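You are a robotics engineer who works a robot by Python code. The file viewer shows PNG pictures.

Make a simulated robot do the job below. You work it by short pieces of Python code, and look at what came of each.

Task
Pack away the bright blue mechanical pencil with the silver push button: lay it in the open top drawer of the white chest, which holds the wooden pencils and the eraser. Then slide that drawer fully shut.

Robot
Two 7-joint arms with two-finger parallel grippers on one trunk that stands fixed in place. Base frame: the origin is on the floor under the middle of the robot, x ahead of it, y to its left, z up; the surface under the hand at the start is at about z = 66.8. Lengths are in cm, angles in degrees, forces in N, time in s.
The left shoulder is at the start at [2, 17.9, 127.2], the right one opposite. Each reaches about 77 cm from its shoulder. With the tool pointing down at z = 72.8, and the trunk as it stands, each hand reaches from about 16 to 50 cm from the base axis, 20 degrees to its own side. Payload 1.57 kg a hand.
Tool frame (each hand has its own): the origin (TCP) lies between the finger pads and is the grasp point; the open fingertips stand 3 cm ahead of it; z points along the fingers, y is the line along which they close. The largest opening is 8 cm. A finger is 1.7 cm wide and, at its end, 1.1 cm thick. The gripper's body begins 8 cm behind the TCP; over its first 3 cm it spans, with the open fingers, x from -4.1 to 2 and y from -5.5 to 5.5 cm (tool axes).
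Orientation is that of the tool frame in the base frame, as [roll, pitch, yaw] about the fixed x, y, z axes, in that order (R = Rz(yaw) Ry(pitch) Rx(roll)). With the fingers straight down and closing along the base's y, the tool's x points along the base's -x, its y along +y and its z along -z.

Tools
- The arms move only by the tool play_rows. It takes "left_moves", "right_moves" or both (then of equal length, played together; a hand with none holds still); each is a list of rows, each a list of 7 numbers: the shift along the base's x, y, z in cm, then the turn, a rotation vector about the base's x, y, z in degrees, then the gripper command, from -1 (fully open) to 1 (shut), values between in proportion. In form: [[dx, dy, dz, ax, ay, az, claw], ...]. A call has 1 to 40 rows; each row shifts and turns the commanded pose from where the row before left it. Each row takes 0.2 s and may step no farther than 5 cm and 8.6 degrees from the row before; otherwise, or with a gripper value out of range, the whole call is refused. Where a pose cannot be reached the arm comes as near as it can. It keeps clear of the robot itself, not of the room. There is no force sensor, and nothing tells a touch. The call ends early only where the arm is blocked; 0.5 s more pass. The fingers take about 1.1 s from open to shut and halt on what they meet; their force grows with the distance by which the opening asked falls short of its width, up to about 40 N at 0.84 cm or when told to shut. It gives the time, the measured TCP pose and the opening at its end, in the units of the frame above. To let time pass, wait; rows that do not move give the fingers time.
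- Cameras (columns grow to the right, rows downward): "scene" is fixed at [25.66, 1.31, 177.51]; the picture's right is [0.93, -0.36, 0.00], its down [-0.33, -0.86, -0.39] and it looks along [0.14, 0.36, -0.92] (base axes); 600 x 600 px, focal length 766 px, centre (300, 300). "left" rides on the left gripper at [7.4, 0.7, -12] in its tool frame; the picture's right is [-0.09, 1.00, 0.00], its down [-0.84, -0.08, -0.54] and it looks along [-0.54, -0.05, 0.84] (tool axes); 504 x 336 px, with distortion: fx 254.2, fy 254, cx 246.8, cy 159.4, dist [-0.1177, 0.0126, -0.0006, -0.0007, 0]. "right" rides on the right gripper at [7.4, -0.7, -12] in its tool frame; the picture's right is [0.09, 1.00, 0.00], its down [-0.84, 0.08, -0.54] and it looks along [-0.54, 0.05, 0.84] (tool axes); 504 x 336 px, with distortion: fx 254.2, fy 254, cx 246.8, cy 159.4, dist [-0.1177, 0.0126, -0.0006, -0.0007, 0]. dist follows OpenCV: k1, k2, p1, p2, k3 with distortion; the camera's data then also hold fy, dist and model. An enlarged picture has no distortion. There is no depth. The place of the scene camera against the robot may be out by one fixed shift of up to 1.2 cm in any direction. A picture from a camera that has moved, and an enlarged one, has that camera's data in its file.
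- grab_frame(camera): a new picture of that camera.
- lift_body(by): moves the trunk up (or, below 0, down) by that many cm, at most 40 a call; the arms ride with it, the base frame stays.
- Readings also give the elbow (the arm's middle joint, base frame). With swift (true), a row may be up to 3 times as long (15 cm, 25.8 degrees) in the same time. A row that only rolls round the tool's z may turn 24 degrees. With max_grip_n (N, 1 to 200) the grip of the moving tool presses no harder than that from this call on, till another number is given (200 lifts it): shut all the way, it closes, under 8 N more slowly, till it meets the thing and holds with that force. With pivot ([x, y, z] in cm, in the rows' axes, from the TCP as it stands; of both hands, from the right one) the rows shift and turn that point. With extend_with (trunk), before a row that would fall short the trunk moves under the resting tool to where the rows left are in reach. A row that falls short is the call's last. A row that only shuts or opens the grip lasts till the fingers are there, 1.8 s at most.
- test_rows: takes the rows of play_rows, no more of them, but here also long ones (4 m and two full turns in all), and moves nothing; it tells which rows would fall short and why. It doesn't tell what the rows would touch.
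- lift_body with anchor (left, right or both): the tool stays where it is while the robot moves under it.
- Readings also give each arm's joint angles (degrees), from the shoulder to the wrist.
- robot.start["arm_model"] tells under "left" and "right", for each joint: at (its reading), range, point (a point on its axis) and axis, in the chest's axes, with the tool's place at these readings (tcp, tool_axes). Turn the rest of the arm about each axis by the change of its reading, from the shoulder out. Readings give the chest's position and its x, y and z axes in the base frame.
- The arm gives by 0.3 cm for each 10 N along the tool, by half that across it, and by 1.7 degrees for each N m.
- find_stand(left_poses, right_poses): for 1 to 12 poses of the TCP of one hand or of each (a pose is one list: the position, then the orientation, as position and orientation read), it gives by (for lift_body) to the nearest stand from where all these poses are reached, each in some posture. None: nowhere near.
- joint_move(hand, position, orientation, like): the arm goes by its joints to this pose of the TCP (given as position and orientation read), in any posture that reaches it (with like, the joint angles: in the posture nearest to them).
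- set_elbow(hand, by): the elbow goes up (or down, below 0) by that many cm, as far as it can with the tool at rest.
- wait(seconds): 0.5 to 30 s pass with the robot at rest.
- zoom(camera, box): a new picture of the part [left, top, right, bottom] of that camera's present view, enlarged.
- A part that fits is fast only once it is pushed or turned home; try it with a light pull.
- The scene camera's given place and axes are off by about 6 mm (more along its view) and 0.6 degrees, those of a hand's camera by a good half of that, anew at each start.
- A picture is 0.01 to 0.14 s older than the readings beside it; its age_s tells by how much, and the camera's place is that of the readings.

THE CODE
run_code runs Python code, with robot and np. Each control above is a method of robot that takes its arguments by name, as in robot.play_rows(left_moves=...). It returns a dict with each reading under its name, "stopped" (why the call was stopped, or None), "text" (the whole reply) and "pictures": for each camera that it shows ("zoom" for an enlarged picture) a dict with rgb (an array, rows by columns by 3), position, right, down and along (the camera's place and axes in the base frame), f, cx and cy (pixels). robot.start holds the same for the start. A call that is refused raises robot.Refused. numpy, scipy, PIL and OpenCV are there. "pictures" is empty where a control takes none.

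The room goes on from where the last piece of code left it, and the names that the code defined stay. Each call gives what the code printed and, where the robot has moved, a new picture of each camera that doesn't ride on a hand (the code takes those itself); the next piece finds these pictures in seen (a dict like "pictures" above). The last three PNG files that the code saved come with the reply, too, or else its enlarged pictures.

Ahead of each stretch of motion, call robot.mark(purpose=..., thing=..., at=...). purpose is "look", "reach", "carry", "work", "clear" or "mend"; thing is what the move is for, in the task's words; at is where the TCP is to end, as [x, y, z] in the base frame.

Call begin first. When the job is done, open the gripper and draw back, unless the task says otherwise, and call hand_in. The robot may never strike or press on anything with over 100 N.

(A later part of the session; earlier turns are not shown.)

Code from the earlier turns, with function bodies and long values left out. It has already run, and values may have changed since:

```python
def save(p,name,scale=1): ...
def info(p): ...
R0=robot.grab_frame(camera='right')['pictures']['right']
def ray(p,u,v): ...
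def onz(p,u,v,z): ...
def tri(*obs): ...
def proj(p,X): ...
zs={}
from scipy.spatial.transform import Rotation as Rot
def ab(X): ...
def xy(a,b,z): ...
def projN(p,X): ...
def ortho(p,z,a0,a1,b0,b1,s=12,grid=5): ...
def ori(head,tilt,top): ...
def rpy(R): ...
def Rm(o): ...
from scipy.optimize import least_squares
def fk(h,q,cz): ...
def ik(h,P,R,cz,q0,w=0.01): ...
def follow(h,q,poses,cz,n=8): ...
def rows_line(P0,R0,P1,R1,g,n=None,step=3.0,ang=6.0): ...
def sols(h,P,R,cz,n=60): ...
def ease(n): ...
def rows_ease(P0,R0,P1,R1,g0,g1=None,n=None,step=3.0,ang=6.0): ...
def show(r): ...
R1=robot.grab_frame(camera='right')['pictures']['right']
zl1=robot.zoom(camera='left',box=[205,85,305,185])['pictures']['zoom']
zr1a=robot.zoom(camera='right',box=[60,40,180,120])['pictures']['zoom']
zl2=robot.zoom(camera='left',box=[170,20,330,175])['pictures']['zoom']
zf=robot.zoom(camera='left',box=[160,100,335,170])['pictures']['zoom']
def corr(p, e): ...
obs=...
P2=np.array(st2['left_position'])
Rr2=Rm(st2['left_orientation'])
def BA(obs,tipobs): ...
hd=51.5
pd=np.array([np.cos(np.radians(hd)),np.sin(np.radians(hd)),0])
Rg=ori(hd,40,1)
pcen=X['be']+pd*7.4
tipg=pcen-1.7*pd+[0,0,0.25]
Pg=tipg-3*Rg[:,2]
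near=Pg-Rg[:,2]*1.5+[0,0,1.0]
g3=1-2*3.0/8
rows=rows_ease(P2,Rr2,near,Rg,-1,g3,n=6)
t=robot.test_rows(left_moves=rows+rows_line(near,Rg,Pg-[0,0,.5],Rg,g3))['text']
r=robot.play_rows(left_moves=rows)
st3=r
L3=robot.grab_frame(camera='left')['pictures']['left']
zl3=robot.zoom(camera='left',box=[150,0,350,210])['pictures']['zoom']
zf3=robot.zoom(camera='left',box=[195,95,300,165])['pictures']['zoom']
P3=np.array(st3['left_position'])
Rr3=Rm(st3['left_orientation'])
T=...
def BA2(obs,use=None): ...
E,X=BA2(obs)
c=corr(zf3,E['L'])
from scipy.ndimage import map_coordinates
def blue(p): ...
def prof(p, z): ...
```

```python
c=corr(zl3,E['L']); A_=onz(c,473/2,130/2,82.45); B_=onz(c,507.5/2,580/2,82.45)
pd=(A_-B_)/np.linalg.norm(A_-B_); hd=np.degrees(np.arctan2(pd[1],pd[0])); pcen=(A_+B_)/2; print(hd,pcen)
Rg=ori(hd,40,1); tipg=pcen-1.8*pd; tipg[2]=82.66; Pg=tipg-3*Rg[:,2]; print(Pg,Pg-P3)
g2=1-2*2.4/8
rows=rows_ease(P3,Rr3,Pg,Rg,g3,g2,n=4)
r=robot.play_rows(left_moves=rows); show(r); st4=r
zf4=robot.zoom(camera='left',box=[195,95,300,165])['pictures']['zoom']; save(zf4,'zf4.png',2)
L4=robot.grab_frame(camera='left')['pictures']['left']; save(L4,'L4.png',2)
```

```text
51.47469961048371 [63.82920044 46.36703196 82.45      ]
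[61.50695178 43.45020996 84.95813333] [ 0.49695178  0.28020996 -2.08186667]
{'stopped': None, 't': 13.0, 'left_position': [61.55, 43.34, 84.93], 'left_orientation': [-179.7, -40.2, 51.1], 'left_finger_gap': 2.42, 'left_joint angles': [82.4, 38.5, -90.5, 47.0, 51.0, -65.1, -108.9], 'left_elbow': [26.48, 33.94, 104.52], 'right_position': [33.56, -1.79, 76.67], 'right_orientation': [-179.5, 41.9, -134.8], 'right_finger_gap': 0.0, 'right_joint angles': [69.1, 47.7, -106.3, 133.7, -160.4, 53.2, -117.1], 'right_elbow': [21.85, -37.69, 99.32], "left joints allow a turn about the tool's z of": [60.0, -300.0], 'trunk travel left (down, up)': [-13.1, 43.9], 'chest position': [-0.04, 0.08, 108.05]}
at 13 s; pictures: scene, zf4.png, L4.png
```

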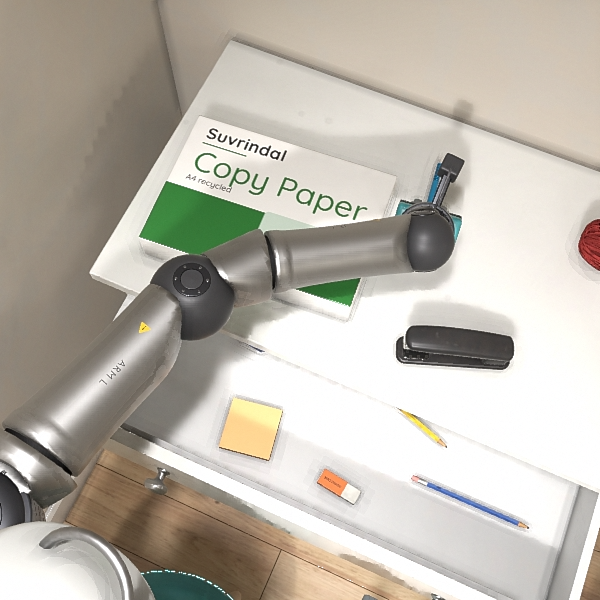

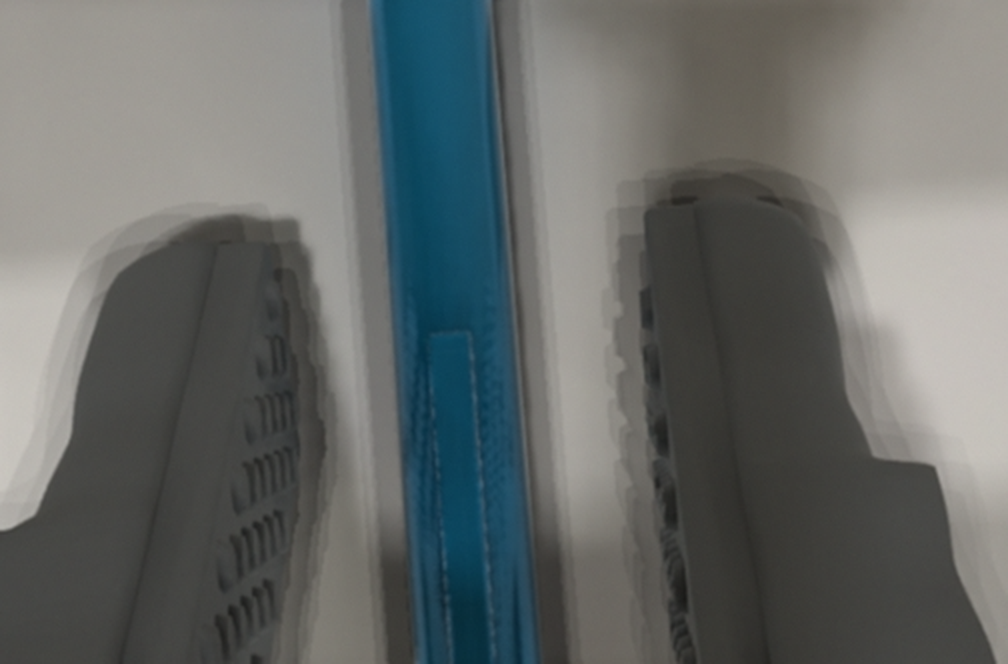

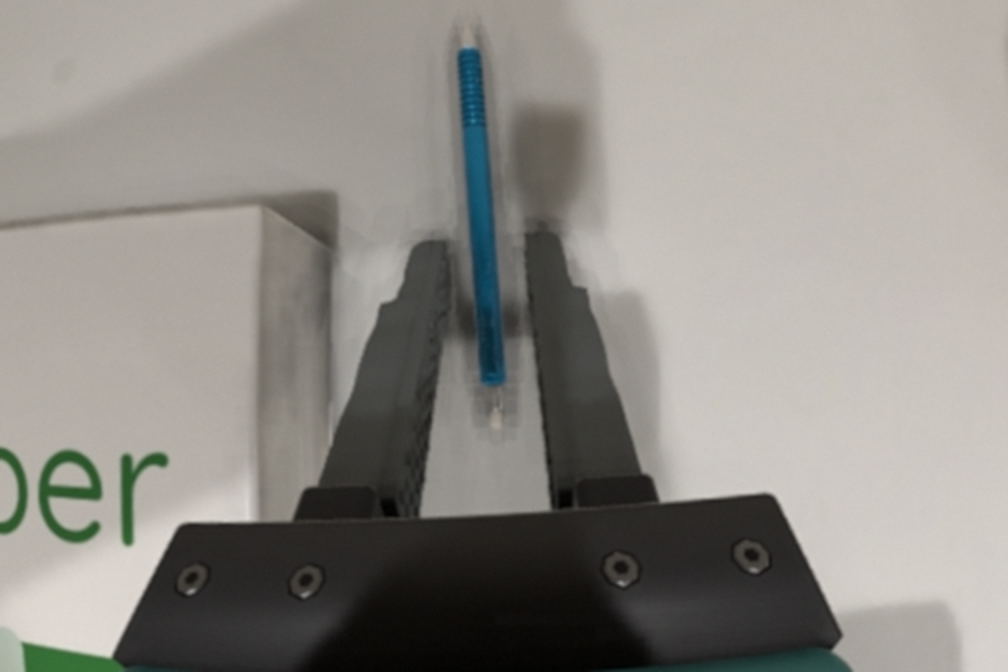

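```python
from scipy.interpolate import PchipInterpolator
def path_rows(P0,R0,wps,g,step=3.2,ang=6.0,n=None):
    # wps: list of (P,R); smooth path through them
    Ps=np.array([P0]+[w[0] for w in wps]); rv=np.array([np.zeros(3)]+[Rot.from_matrix(w[1]@R0.T).as_rotvec() for w in wps])
    seg=np.maximum(np.linalg.norm(np.diff(Ps,axis=0),axis=1)/step,np.degrees(np.linalg.norm(np.diff(rv,axis=0),axis=1))/ang)
    t=np.r_[0,np.cumsum(seg)]; n=n or int(np.ceil(t[-1]))+1
    s=ease(n)*t[-1]; Pp=PchipInterpolator(t,Ps)(s); Rs=Rot.from_rotvec(PchipInterpolator(t,rv)(s))
    gs=g if hasattr(g,'__len__') else [g]*n
    return [list(Pp[i+1]-Pp[i])+list(np.degrees((Rs[i+1]*Rs[i].inv()).as_rotvec()))+[float(gs[i])] for i in range(n)],Pp,[x.as_matrix()@R0 for x in Rs]
def tipw(a,b,z,h,t=40,top=1):
    R=ori(h,t,top); return xy(a,b,z)-3*R[:,2],R
P4=np.array(st4['left_position']);Rr4=Rm(st4['left_orientation']); print(ab(P4+3*Rr4[:,2]))
wps=[tipw(74.5,-12.9,87,51.3),tipw(69,-14.5,91.5,42),tipw(56,-21,93,5),tipw(42.5,-28,88,-37),tipw(39,-30,79,-45),tipw(38.8,-30,71,-45)]
rows,Pp,Rs=path_rows(P4,Rr4,wps,1)
print(len(rows),max(np.linalg.norm(x[:3]) for x in rows),max(np.linalg.norm(x[3:6]) for x in rows))
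print(robot.test_rows(left_moves=rows+[[0,0,-3.8,0,0,0,1]])['text'])
q=np.array(st4['left_joint angles'])
for P_,R_ in list(zip(Pp,Rs))[1::2]:
    q,e=ik('left',P_,R_,108.05,q); pts=fk('left',q,108.05)[2]; print(q.round(0),round(e,2),'tip',ab(P_+3*R_[:,2]).round(1),'el',ab(pts[3]).round(0))
r=robot.play_rows(left_moves=[[0,0,0,0,0,0,1]],max_grip_n=15); show(r); st5=r
zf5=robot.zoom(camera='left',box=[195,95,300,165])['pictures']['zoom']; save(zf5,'zf5.png',2)
L5=robot.grab_frame(camera='left')['pictures']['left']; save(L5,'L5.png',2)
```

```text
[ 76.09214391 -12.65503147  82.63864332]
24 3.4497586201197312 7.9326316880478505
every row is in reach
[  84.   40.  -90.   50.   51.  -67. -109.] 0.0 tip [ 75.7 -12.7  84.4] el [ 43.   6. 106.]
[  88.   44.  -90.   60.   51.  -74. -107.] 0.0 tip [ 73.7 -13.1  88.1] el [ 43.   8. 107.]
[  91.   50.  -89.   78.   52.  -80. -107.] 0.0 tip [ 69.3 -14.4  91.4] el [ 43.  11. 109.]
[  92.   54.  -88.   91.   54.  -79. -109.] 0.0 tip [ 64.9 -16.3  92.3] el [ 43.  13. 109.]
[  93.   58.  -87.  101.   57.  -76. -115.] 0.0 tip [ 60.3 -18.7  92.8] el [ 43.  15. 109.]
[  93.   60.  -87.  108.   60.  -71. -123.] 0.0 tip [ 55.7 -21.2  93. ] el [ 43.  16. 109.]
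[  91.   60.  -87.  112.   65.  -65. -134.] 0.0 tip [ 50.8 -23.7  92.3] el [ 43.  16. 109.]
[  89.   59.  -87.  114.   69.  -57. -146.] 0.0 tip [ 46.2 -26.1  90.5] el [ 43.  15. 108.]
[  86.   56.  -88.  113.   71.  -52. -154.] 0.0 tip [ 42.5 -28.   88. ] el [ 43.  14. 107.]
[  80.   52.  -91.  111.   67.  -45. -158.] 0.0 tip [ 39.7 -29.6  82.7] el [ 43.  12. 105.]
[  74.   50.  -94.  107.   60.  -39. -158.] 0.0 tip [ 38.9 -30.   77.1] el [ 43.  11. 102.]
[  68.   47.  -95.  102.   55.  -35. -157.] 0.0 tip [ 38.8 -30.   72.7] el [ 42.  11. 100.]
{'stopped': None, 't': 14.6, 'left_position': [61.55, 43.37, 84.95], 'left_orientation': [-179.7, -40.3, 51.1], 'left_finger_gap': 0.8, 'left_joint angles': [82.5, 38.5, -90.5, 47.0, 51.0, -65.1, -108.9], 'left_elbow': [26.21, 33.6, 104.52], 'right_position': [33.57, -1.78, 76.67], 'right_orientation': [-179.5, 41.9, -134.8], 'right_finger_gap': 0.0, 'right_joint angles': [69.1, 47.7, -106.3, 133.7, -160.4, 53.1, -117.1], 'right_elbow': [21.85, -37.69, 99.32], "left joints allow a turn about the tool's z of": [60.0, -300.0], 'trunk travel left (down, up)': [-13.1, 43.9], 'chest position': [-0.04, 0.08, 108.05]}
at 15 s; pictures: scene, zf5.png, L5.png
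```

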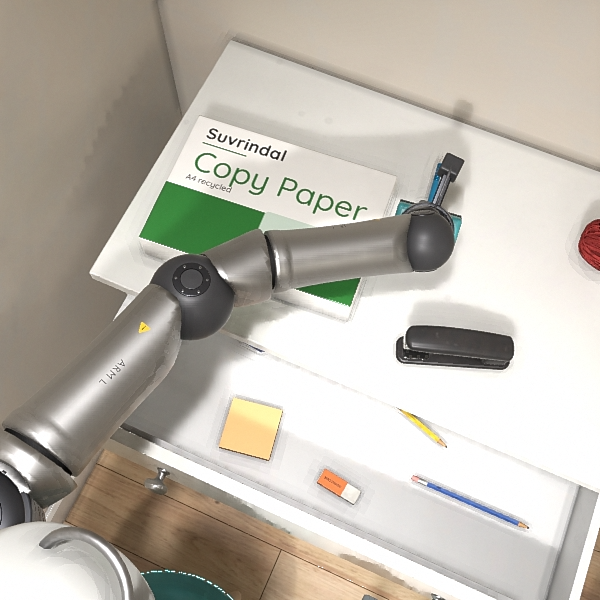

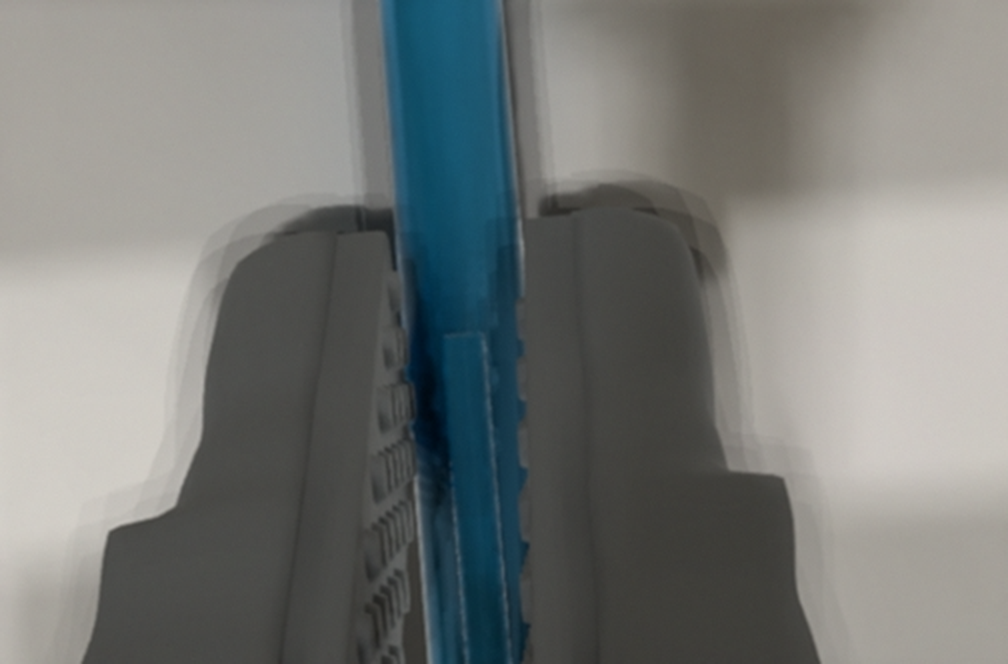

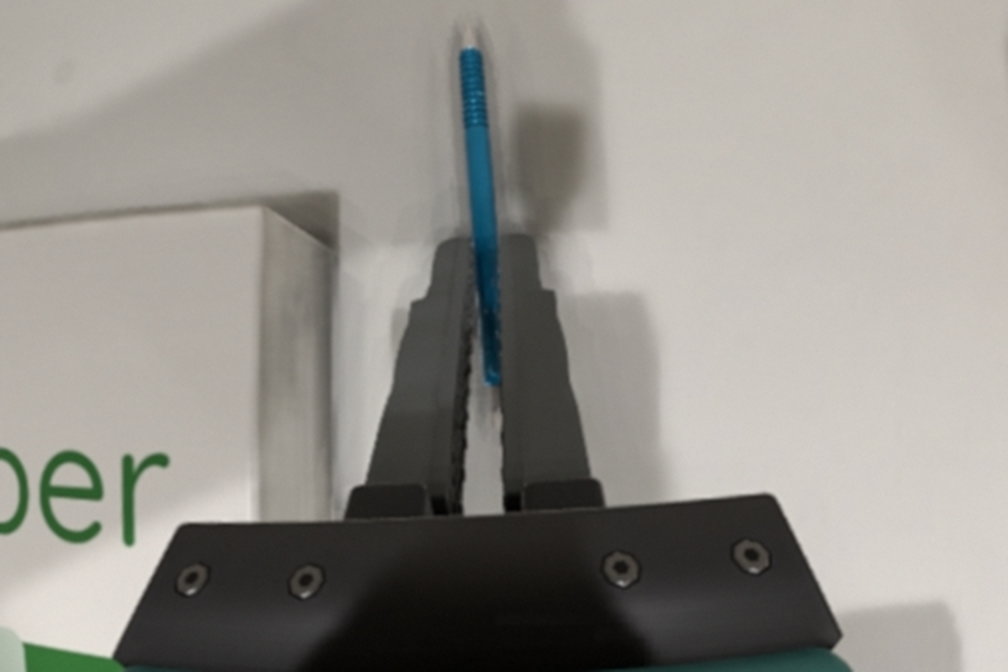

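```python
P5=np.array(st5['left_position']);Rr5=Rm(st5['left_orientation'])
rows,Pp,Rs=path_rows(P5,Rr5,wps,1,n=25)
robot.mark(purpose='carry',thing='blue mechanical pencil',at=list(tipw(38.8,-30,67.4,-45)[0]))
r=robot.play_rows(left_moves=rows); show(r); st6=r
L6=robot.grab_frame(camera='left')['pictures']['left']; save(L6,'L6.png',2)
zl6=robot.zoom(camera='left',box=[130,0,350,200])['pictures']['zoom']; save(zl6,'zl6.png',2)
zs6=robot.zoom(camera='scene',box=[380,420,560,600])['pictures']['zoom']; save(zs6,'zs6.png')
P6=np.array(r['left_position']);Rr6=Rm(r['left_orientation']); print(ab(P6+3*Rr6[:,2]))
```

```text
{'stopped': None, 't': 20.0, 'left_position': [47.13, 7.45, 73.15], 'left_orientation': [179.6, -39.9, -44.7], 'left_finger_gap': 0.8, 'left_joint angles': [67.7, 46.3, -97.0, 100.4, 53.9, -32.5, -155.9], 'left_elbow': [22.4, 37.09, 99.1], 'right_position': [33.56, -1.78, 76.67], 'right_orientation': [-179.5, 41.9, -134.8], 'right_finger_gap': 0.0, 'right_joint angles': [69.1, 47.7, -106.4, 133.6, -160.5, 53.1, -117.0], 'right_elbow': [21.85, -37.69, 99.32], "left joints allow a turn about the tool's z of": [100.0, -360.0], 'trunk travel left (down, up)': [-13.1, 43.9], 'chest position': [-0.04, 0.08, 108.09]}
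[ 38.5830202  -29.98238236  70.84856063]
at 20 s; pictures: scene, L6.png, zl6.png, zs6.png
```

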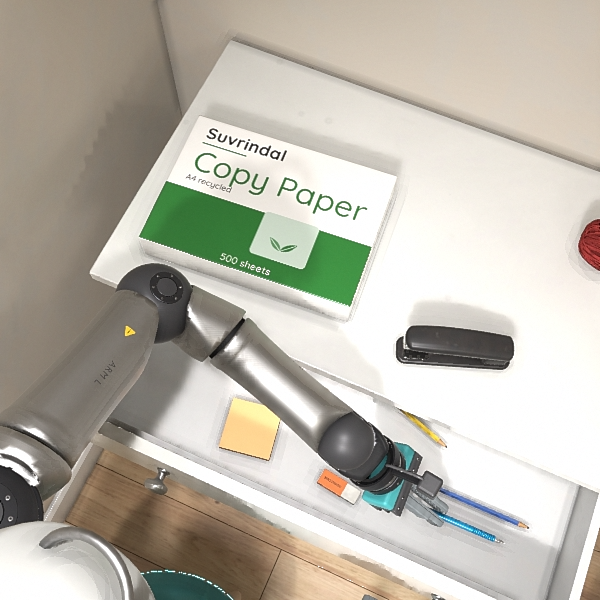

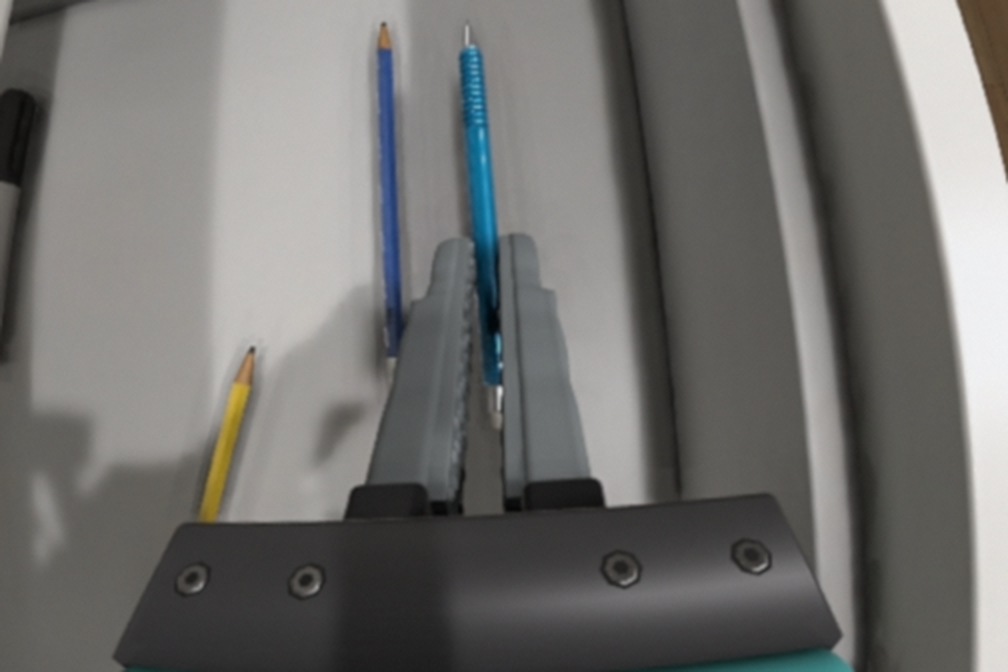

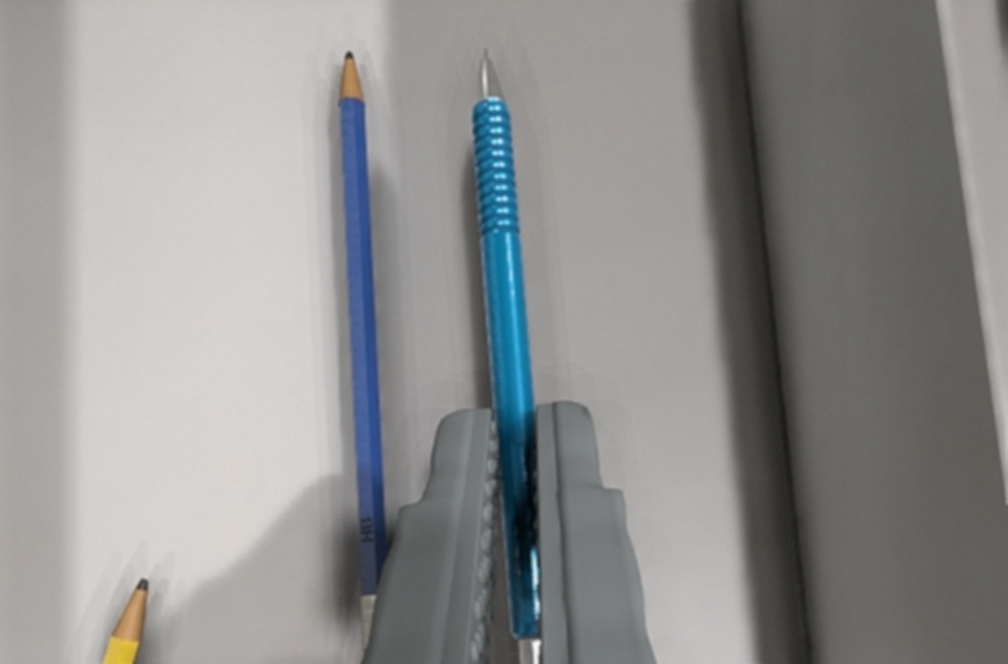

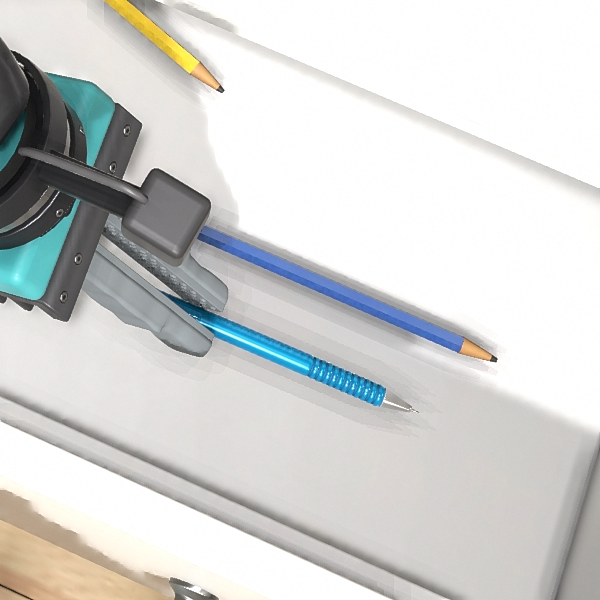

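```python
obs['yt']=[('L',zl6,143/2,579/2,1),('S',zs6,224,92,2),('R',R1,468/2,87/2,1),('R',R0,567/2,254/2,1)]
obs['bt']=[('L',zl6,349/2,51/2,1),('S',zs6,498,360,2),('R',R1,301/2,26/2,1),('R',R0,424/2,292/2,1)]
obs['mg']=[('L',zl6,490/2,101/2,1),('S',zs6,383,397,2)]
E2,X2=BA2(obs)
print(ab(X2['yt']),ab(X2['bt']),ab(X2['mg']))
c=corr(zl6,E['L'])
print('left cam + scene',tri((c,349/2,51/2),(corr(zs6,E2['S']),498,360)),tri((c,143/2,579/2),(corr(zs6,E2['S']),224,92)))
print('wall foot',ab(onz(c,770/2,330/2,66.8)))
```

```text
cost 108.06815116998595 82
[[ 0.03  0.16 -0.92 -0.15  0.18  0.04]
 [ 0.31 -0.    0.07 -0.38 -0.09  0.13]
 [-0.01  0.01  0.38  0.04 -0.16 -0.03]] [ 0.09  0.02 -0.11]
gf [67.5  51.1  82.56] [0.09 0.1  0.2 ]
gr [65.52 48.6  82.77] [0.08 0.09 0.19]
br [60.11 41.79 82.62] [0.05 0.06 0.17]
be [59.23 40.72 82.53] [0.05 0.05 0.16]
pg [51.31 40.2  87.11] [0.07 0.08 0.17]
pc [59.02 48.99 86.96] [0.05 0.09 0.17]
er [37.49 15.39 67.19] [0.13 0.12 0.51]
sb [34.   28.58 67.72] [0.12 0.15 0.47]
pl [59.1  49.23 81.69] [0.07 0.2  0.52]
yt [54.29 14.82 67.19] [0.14 0.11 0.32]
bt [60.14  0.39 67.1 ] [0.15 0.1  0.22]
mg [53.98  0.82 70.88] [0.14 0.12 0.25]
[ 48.86299979 -27.90766763  67.18666656] [ 42.80363871 -42.25191302  67.10408695] [ 38.74928734 -37.58341182  70.88217472]
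left cam + scene (array([60.14,  0.4 , 67.13]), [0.01, 0.01]) (array([54.24, 14.78, 67.34]), [0.01, 0.01])
wall foot [ 32.04561135 -33.23161317  66.8       ]
at 20 s; pictures: none, as the robot has not moved
```

```python
Pt,Rt=tipw(38.6,-30,67.40,-44.8,40.2)
rows=rows_ease(P6,Rr6,Pt,Rt,1,n=5)
r=robot.play_rows(left_moves=rows); show(r); st7=r
P7=np.array(r['left_position']);Rr7=Rm(r['left_orientation']); print(ab(P7+3*Rr7[:,2]))
zl7=robot.zoom(camera='left',box=[130,0,350,200])['pictures']['zoom']; save(zl7,'zl7.png',2)
zs7=robot.zoom(camera='scene',box=[410,460,540,590])['pictures']['zoom']; save(zs7,'zs7.png')
```

```text
{'stopped': None, 't': 21.4, 'left_position': [47.11, 7.63, 69.69], 'left_orientation': [-179.5, -40.1, -45.3], 'left_finger_gap': 0.8, 'left_joint angles': [63.3, 44.1, -97.3, 95.6, 49.1, -28.7, -154.9], 'left_elbow': [22.2, 36.27, 97.37], 'right_position': [33.56, -1.78, 76.67], 'right_orientation': [-179.5, 41.9, -134.8], 'right_finger_gap': 0.0, 'right_joint angles': [69.1, 47.7, -106.4, 133.6, -160.5, 53.1, -117.0], 'right_elbow': [22.09, -37.63, 99.42], "left joints allow a turn about the tool's z of": [110.0, -360.0], 'trunk travel left (down, up)': [-13.1, 43.9], 'chest position': [-0.05, 0.08, 108.09]}
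[ 38.72308701 -29.84898362  67.39532317]
at 21 s; pictures: scene, zl7.png, zs7.png
```

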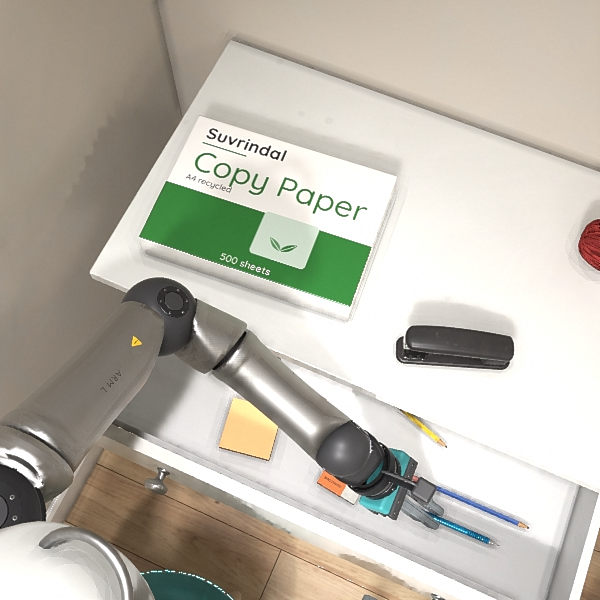

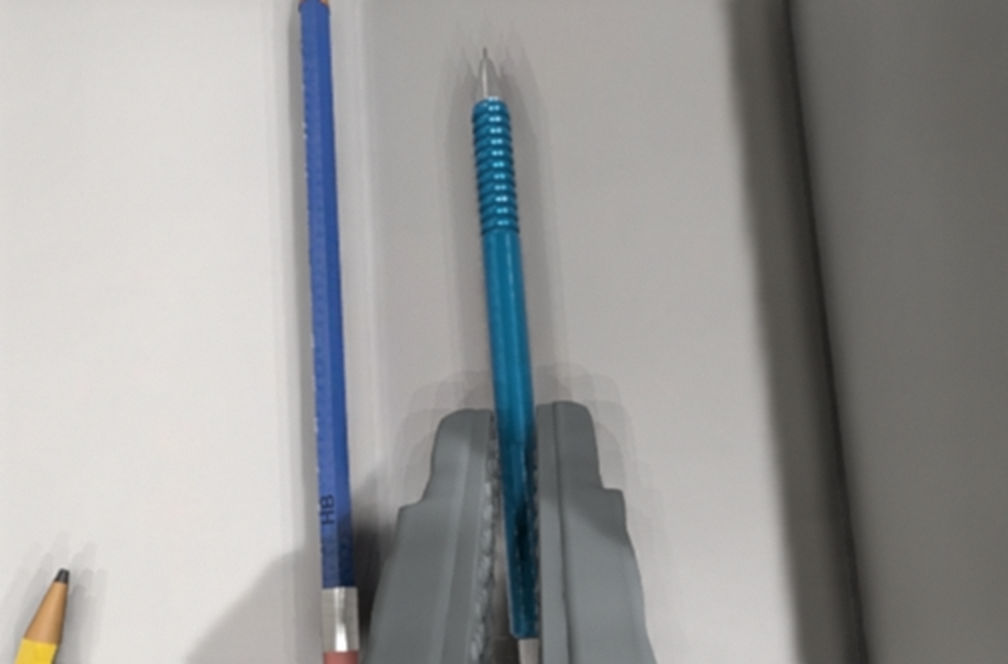

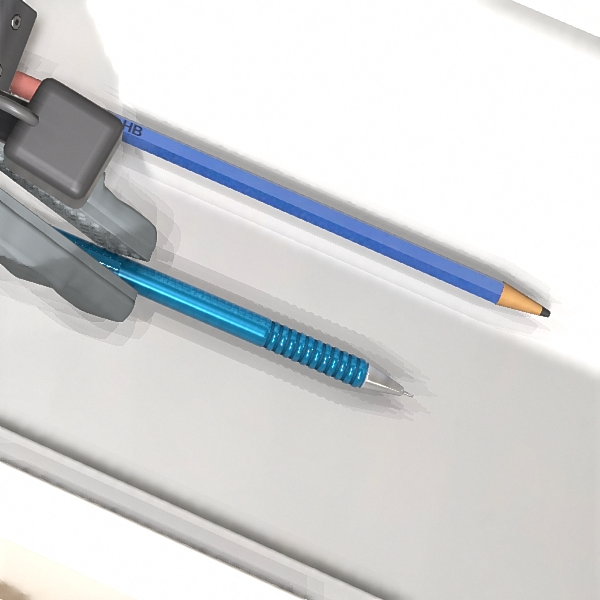

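```python
c6=corr(zl6,E['L']);c7=corr(zl7,E['L'])
yt=tri((c6,143/2,579/2),(c7,63/2,570/2),(corr(zs6,E2['S']),224,92)); print(yt)
mt=tri((c7,485/2,48/2),(corr(zs7,E2['S']),414,396)); print(mt)
assert abs(mt[0][2]-yt[0][2])<0.6
g=1-2*2.2/8
wps=[tipw(38.7,-28.5,72,-45),tipw(39,-22,83,-45),tipw(40.5,-10,91,-40,38)]
rows,Pp,Rs=path_rows(P7,Rr7,wps,g,step=3.3)
t=robot.test_rows(left_moves=rows)['text'];print(len(rows),t); assert 'every row' in t
robot.mark(purpose='clear',thing='blue mechanical pencil',at=list(wps[-1][0]))
r=robot.play_rows(left_moves=[[0,0,0,0,0,0,g]]+rows); show(r); st8=r
zs8=robot.zoom(camera='scene',box=[380,420,560,600])['pictures']['zoom']; save(zs8,'zs8.png')
R8=robot.grab_frame(camera='right')['pictures']['right']; save(R8,'R8.png',2)
L8=robot.grab_frame(camera='left')['pictures']['left']; save(L8,'L8.png',2)
```

```text
(array([54.22, 14.82, 67.32]), [0.03, 0.08, 0.04])
(array([55.25, -0.21, 66.9 ]), [0.02, 0.02])
11 left hand would fall short: row 11 (row 11: joint 7 at its end (1 is at the shoulder); short by 2.0 cm and 1.0 degrees; another posture of the arm reaches the last pose; with extend_with the robot looks for a place from which the rows are in reach)
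Traceback (most recent call last):
  File "code24", line 9, in <module>
    t=robot.test_rows(left_moves=rows)['text'];print(len(rows),t); assert 'every row' in t
                                                                          ^^^^^^^^^^^^^^^^
AssertionError
at 21 s; pictures: scene
```

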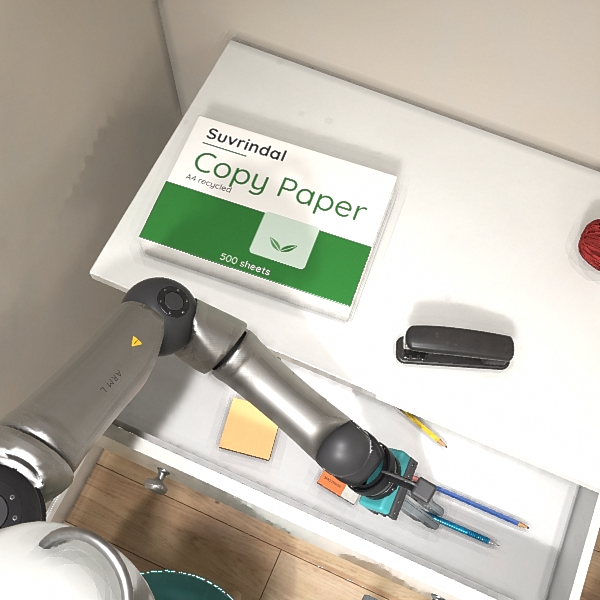

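```python
wps=[tipw(38.7,-28.5,72,-45),tipw(39.5,-22,83,-43),tipw(44,-9,92,-20,35)]
rows,Pp,Rs=path_rows(P7,Rr7,wps,g,step=3.3)
t=robot.test_rows(left_moves=rows)['text'];print(len(rows),t); assert 'every row' in t
q=np.array(st7['left_joint angles'])
for P_,R_ in list(zip(Pp,Rs))[1:]:
    q,e=ik('left',P_,R_,108.05,q); pts=fk('left',q,108.05)[2]; print(q.round(0),round(e,2),'tip',ab(P_+3*R_[:,2]).round(1),'el',ab(pts[3]).round(0))
assert ab(pts[3])[1]<32
robot.mark(purpose='clear',thing='blue mechanical pencil',at=list(wps[-1][0]))
r=robot.play_rows(left_moves=[[0,0,0,0,0,0,g]]+rows); show(r); st8=r
zs8=robot.zoom(camera='scene',box=[380,420,560,600])['pictures']['zoom']; save(zs8,'zs8.png')
R8=robot.grab_frame(camera='right')['pictures']['right']; save(R8,'R8.png',2)
L8=robot.grab_frame(camera='left')['pictures']['left']; save(L8,'L8.png',2)
```

```text
12 every row is in reach
[  65.   46.  -97.   99.   50.  -30. -155.] 0.0 tip [ 38.7 -29.4  69.1] el [42. 11. 98.]
[  67.   49.  -97.  103.   53.  -33. -155.] 0.0 tip [ 38.7 -28.8  71.3] el [ 42.  12. 100.]
[  70.   52.  -96.  108.   55.  -35. -156.] 0.0 tip [ 38.7 -27.7  73.9] el [ 42.  13. 101.]
[  73.   56.  -96.  113.   58.  -38. -156.] 0.0 tip [ 38.9 -26.3  76.8] el [ 43.  15. 102.]
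[  76.   61.  -95.  119.   61.  -41. -157.] 0.0 tip [ 39.1 -24.5  79.7] el [ 42.  17. 104.]
[  79.   66.  -93.  123.   66.  -43. -159.] 0.0 tip [ 39.4 -22.5  82.5] el [ 42.  19. 105.]
[  82.   72.  -92.  127.   70.  -46. -160.] 0.0 tip [ 39.9 -20.2  84.8] el [ 41.  22. 106.]
[  85.   77.  -90.  131.   73.  -50. -159.] 0.0 tip [ 40.7 -17.8  87. ] el [ 40.  24. 107.]
[  87.   81.  -88.  134.   75.  -54. -156.] 0.0 tip [ 41.6 -15.3  88.8] el [ 39.  26. 108.]
[  89.   85.  -86.  136.   77.  -58. -154.] 0.0 tip [ 42.5 -12.8  90.2] el [ 38.  28. 108.]
[  91.   89.  -85.  137.   79.  -62. -152.] 0.0 tip [ 43.3 -10.7  91.3] el [ 37.  29. 108.]
[  92.   91.  -83.  138.   80.  -65. -150.] 0.0 tip [44. -9. 92.] el [ 36.  30. 108.]
{'stopped': None, 't': 24.7, 'left_position': [35.91, 25.32, 94.28], 'left_orientation': [179.6, -35.0, -19.8], 'left_finger_gap': 2.19, 'left_joint angles': [91.1, 91.2, -82.1, 137.7, 80.2, -64.9, -150.1], 'left_elbow': [4.21, 47.1, 108.11], 'right_position': [33.57, -1.79, 76.67], 'right_orientation': [-179.5, 41.9, -134.8], 'right_finger_gap': 0.0, 'right_joint angles': [69.1, 47.7, -106.4, 133.6, -160.5, 53.1, -117.0], 'right_elbow': [21.95, -37.9, 99.44], "left joints allow a turn about the tool's z of": [20.0, -320.0], 'trunk travel left (down, up)': [-13.1, 43.9], 'chest position': [-0.03, 0.08, 108.09]}
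at 25 s; pictures: scene, zs8.png, R8.png, L8.png
```

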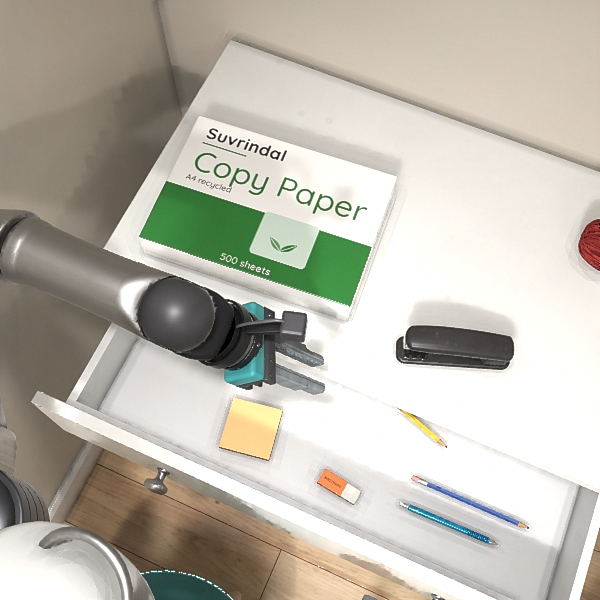

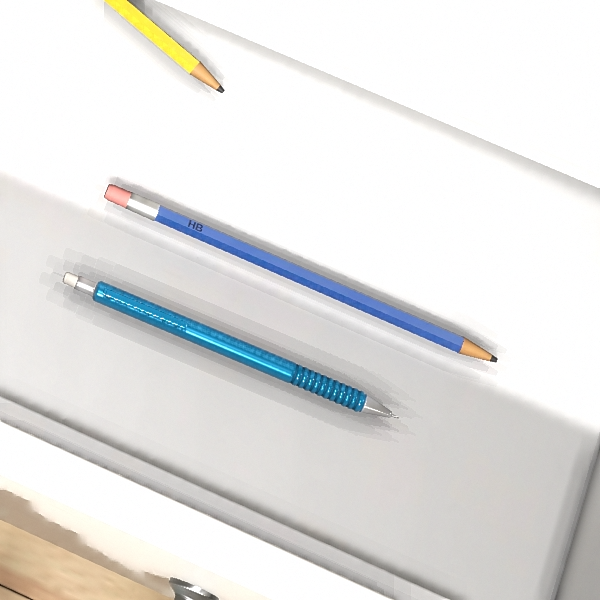

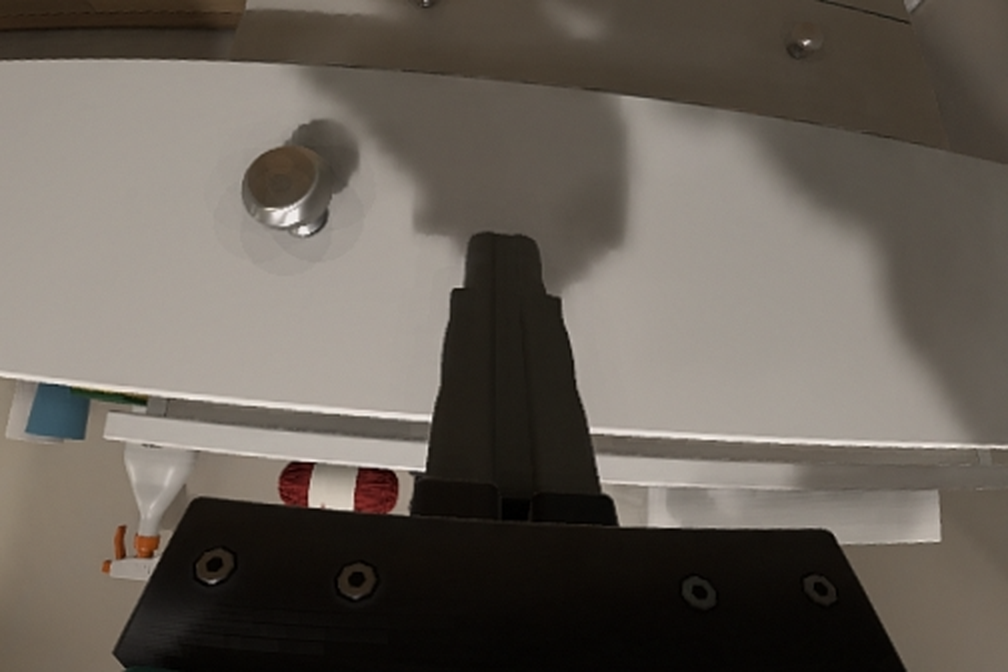

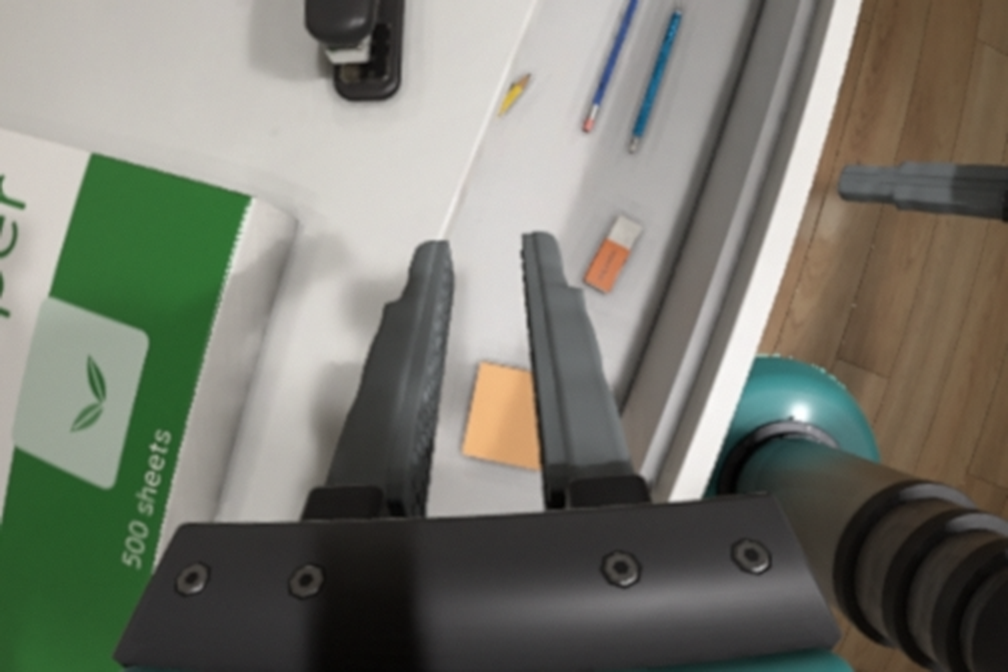

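```python
cR8=corr(R8,E2['R']);cR1=corr(R1,E2['R']);cL8=corr(L8,E2['L']);cS=corr(seen['scene'],E2['S'])
print('top corner upper',ab(tri((cR1,164/2,197/2),(cR8,104/2,437/2))[0]),'lower',ab(tri((cR1,168/2,180/2),(cR8,106/2,412/2))[0]))
def onb(p,u,v,b):
    o,d=ray(p,u,v);o=ab(o);d=ab(d);return (o+d*(b-o[1])/d[1]).round(2)
def ona(p,u,v,a):
    o,d=ray(p,u,v);o=ab(o);d=ab(d);return (o+d*(a-o[0])/d[0]).round(2)
kl=ab(tri((cR1,993/2,12/2),(corr(zs['a'],E2['S']),467,438))[0]);print('knob L',kl)
print('knob R',ab(tri((cR8,287/2,185/2),(corr(R0,E2['R']),366/2,125/2))[0]))
print('lower knob L',onb(cR8,805/2,39/2,kl[1]))
print('front top outer',[ab(onz(cL8,u/2,v/2,78.8)).round(2) for u,v in[(861,0),(800,235),(702,495)]],'inner',[ab(onz(cL8,u/2,v/2,78.8)).round(2) for u,v in[(835,0),(667,498)]])
print('top edge',[ab(onz(cL8,u/2,v/2,82.05)).round(2) for u,v in[(541,0),(445,235)]])
print('front top edge R8',[ona(cR8,u/2,v/2,29.3) for u,v in[(0,375),(420,418),(1000,445)]],'bottom',[ona(cR8,u/2,v/2,29.3) for u,v in[(100,58),(600,93)]])
print('lower front right edge',[onb(cR8,u/2,v/2,-51.6) for u,v in[(246,10),(233,57)]],'left',[onb(cR8,u/2,v/2,26.4) for u,v in[(911,25),(946,145)]])
print('carcass',[onb(corr(zr1a,E2['R']),u/2,v/2,-51.8) for u,v in[(437,240),(388,425)]])
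zr8=robot.zoom(camera='right',box=[90,0,250,60])['pictures']['zoom']; save(zr8,'zr8.png',2)
```

```text
top corner upper [ 47.14988017 -52.43903889  81.84      ] lower [ 47.5600021  -52.90572937  79.97      ]
knob L [27.22361108  6.73165656 72.1       ]
knob R [ 26.70035206 -33.06431309  71.2       ]
lower knob L [46.45  6.73 37.07]
front top outer [array([ 28.64, -35.18,  78.8 ]), array([ 28.42, -18.4 ,  78.8 ]), array([28.74, -1.91, 78.8 ])] inner [array([ 30.36, -34.34,  78.8 ]), array([30.64, -1.05, 78.8 ])]
top edge [array([ 47.38, -24.74,  82.05]), array([ 47.58, -10.49,  82.05])]
front top edge R8 [array([ 29.3 , -45.37,  79.38]), array([ 29.3 , -27.3 ,  79.35]), array([29.3 , -0.13, 79.31])] bottom [array([ 29.3 , -45.78,  63.03]), array([ 29.3 , -20.3 ,  63.23])]
lower front right edge [array([ 49.2 , -51.6 ,  38.78]), array([ 49.68, -51.6 ,  44.66])] left [array([49.63, 26.4 , 26.48]), array([49.81, 26.4 , 44.5 ])]
carcass [array([ 50.89, -51.8 ,  72.67]), array([ 50.84, -51.8 ,  78.01])]
at 25 s; pictures: zr8.png
```

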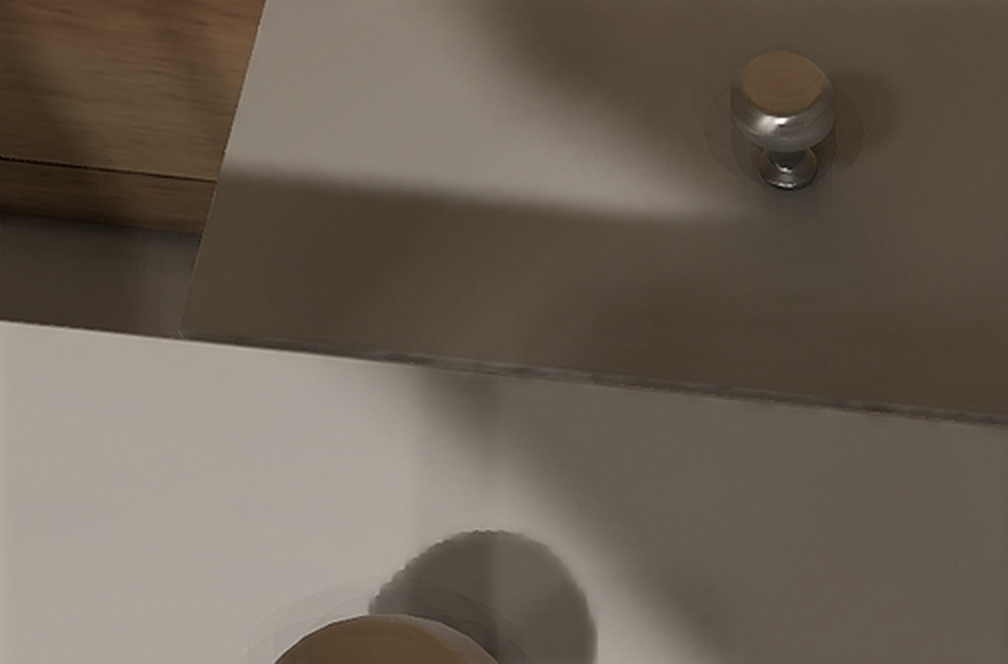

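```python
PRn=np.array(st8['right_position']);RRn=Rm(st8['right_orientation']); t0=ab(PRn+3*RRn[:,2]); print(t0)
n_=np.array([np.cos(np.radians(44.7)),np.sin(np.radians(44.7)),0])
D=47.3-t0[0]
st=np.array([1.0,1.4,1.0,0.7,0.8,1.2,1.6,1.9,2.0,2.0,2.0,1.9,1.7,1.4,1.0,0.7,0.4]); st*=D/st.sum()
rows=[list(n_*s)+[0,0,0,1] for s in st]
t=robot.test_rows(right_moves=rows+[list(n_*2)+[0,0,0,1]])['text'];print(t); assert 'every row' in t
robot.mark(purpose='work',thing='top drawer',at=list(PRn+n_*(D+1.2)))
r=robot.play_rows(right_moves=rows); show(r); st9=r
PR9=np.array(r['right_position']);RR9=Rm(r['right_orientation']); print(ab(PR9+3*RR9[:,2]), ab(PRn+n_*D+3*RRn[:,2]))
R9=robot.grab_frame(camera='right')['pictures']['right']; save(R9,'R9.png',2)
L9=robot.grab_frame(camera='left')['pictures']['left']; save(L9,'L9.png',2)
zs9=robot.zoom(camera='scene',box=[70,240,250,420])['pictures']['zoom']; save(zs9,'zs9.png')
```

```text
[ 24.47535406 -25.02248198  74.43715038]
every row is in reach
{'stopped': None, 't': 28.5, 'left_position': [35.76, 25.21, 94.34], 'left_orientation': [179.7, -35.2, -19.3], 'left_finger_gap': 2.19, 'left_joint angles': [91.1, 90.9, -82.0, 138.0, 79.7, -65.2, -149.1], 'left_elbow': [4.46, 47.0, 108.31], 'right_position': [49.86, 14.23, 76.63], 'right_orientation': [-179.5, 41.9, -134.8], 'right_finger_gap': 0.0, 'right_joint angles': [76.1, 8.5, -102.1, 79.8, -132.4, 40.3, -132.9], 'right_elbow': [30.17, -19.53, 100.33], "right joints allow a turn about the tool's z of": [360.0, -100.0], 'trunk travel left (down, up)': [-13.1, 43.9], 'chest position': [-0.04, 0.08, 108.09]}
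[ 47.32197416 -25.21340082  74.39715038] [ 47.29968713 -25.141991    74.43715038]
at 29 s; pictures: scene, R9.png, L9.png, zs9.png
```

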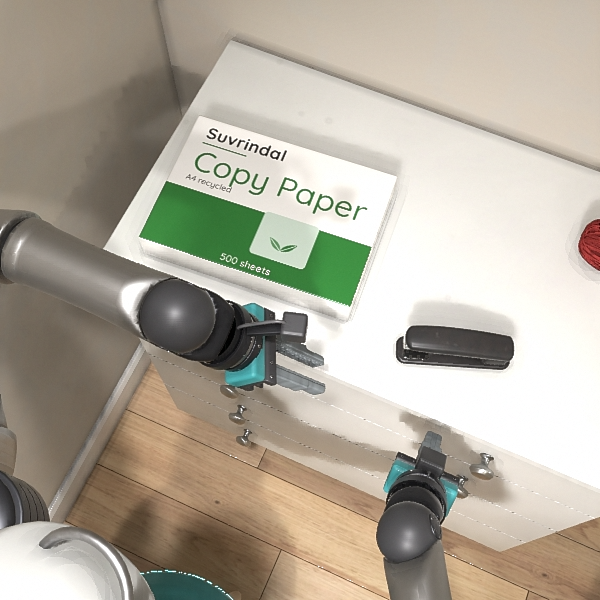

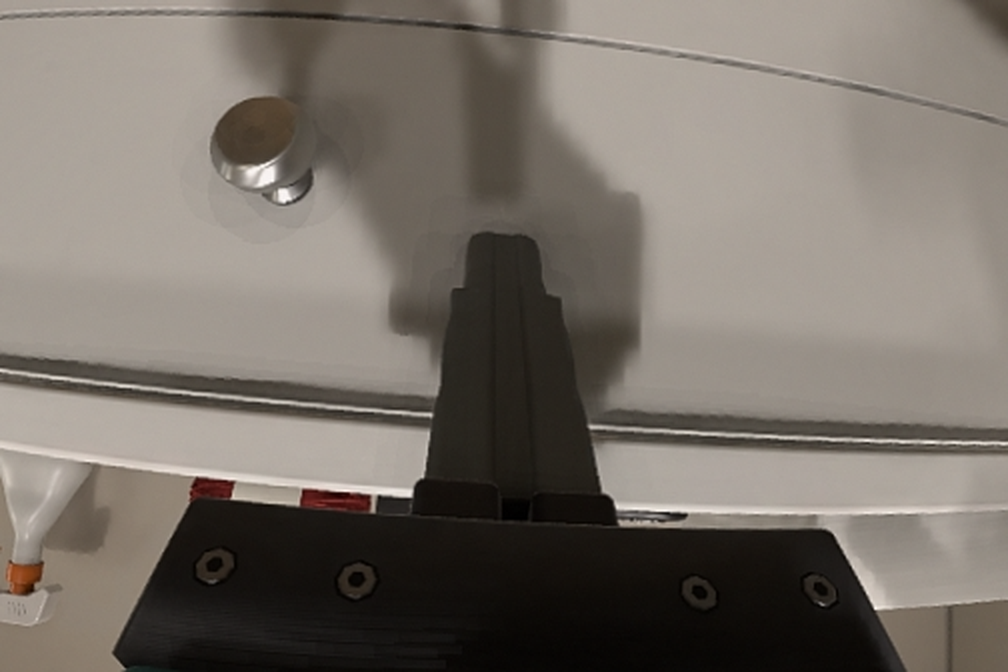

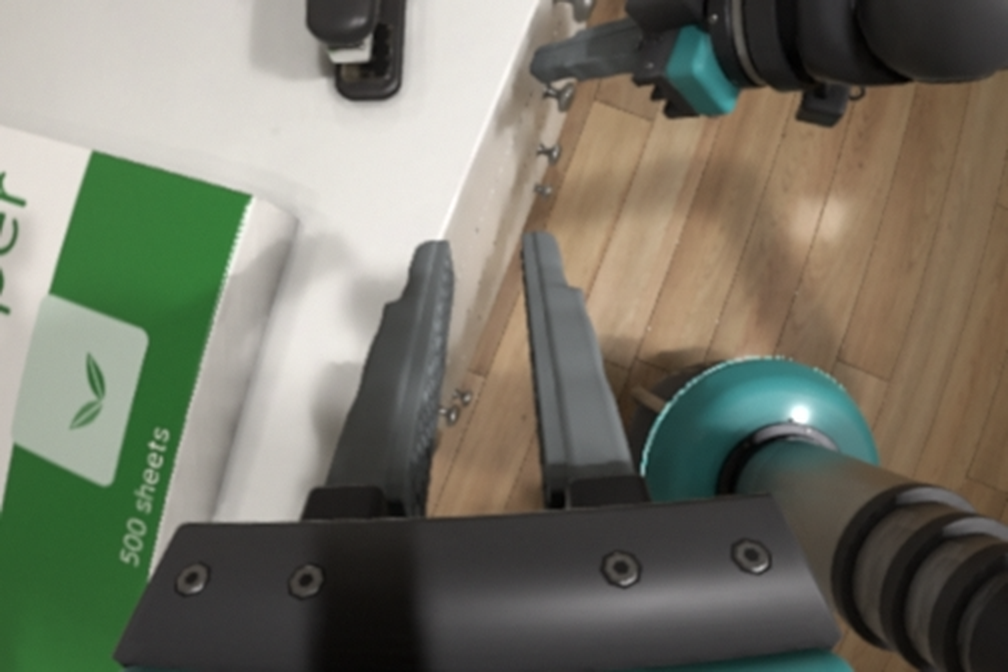

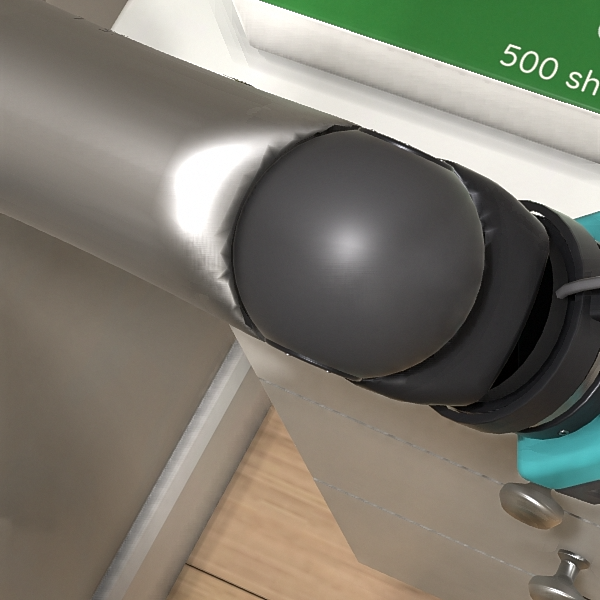

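```python
cR9=corr(R9,E2['R']);cL9=corr(L9,E2['L'])
z1=robot.zoom(camera='right',box=[200,0,290,40])['pictures']['zoom']; save(z1,'z1.png',2)
z2=robot.zoom(camera='scene',box=[440,425,600,560])['pictures']['zoom']; save(z2,'z2.png',1.5)
z3=robot.zoom(camera='left',box=[230,0,330,110])['pictures']['zoom']; save(z3,'z3.png',2)
print('bottom edge at z63.15',[ab(onz(cR9,u/2,v/2,63.15)).round(2) for u,v in[(100,17),(600,45),(1000,125)]])
print('knob base then',ona(cR8,306/2,220/2,29.3),'now',ab(onz(cR9,286/2,186/2,ona(cR8,306/2,220/2,29.3)[2])))
print('knob',ab(tri((cR9,258/2,141/2),(corr(seen['scene'],E2['S']),482,471))[0]))
```

```text
bottom edge at z63.15 [array([ 49.47, -44.05,  63.15]), array([ 49.29, -21.17,  63.15]), array([49.34,  0.83, 63.15])]
knob base then [ 29.3  -33.09  71.41] now [ 49.44431435 -33.19794066  71.41      ]
knob [ 46.51348407 -33.1067395   71.44      ]
at 29 s; pictures: z1.png, z2.png, z3.png
```

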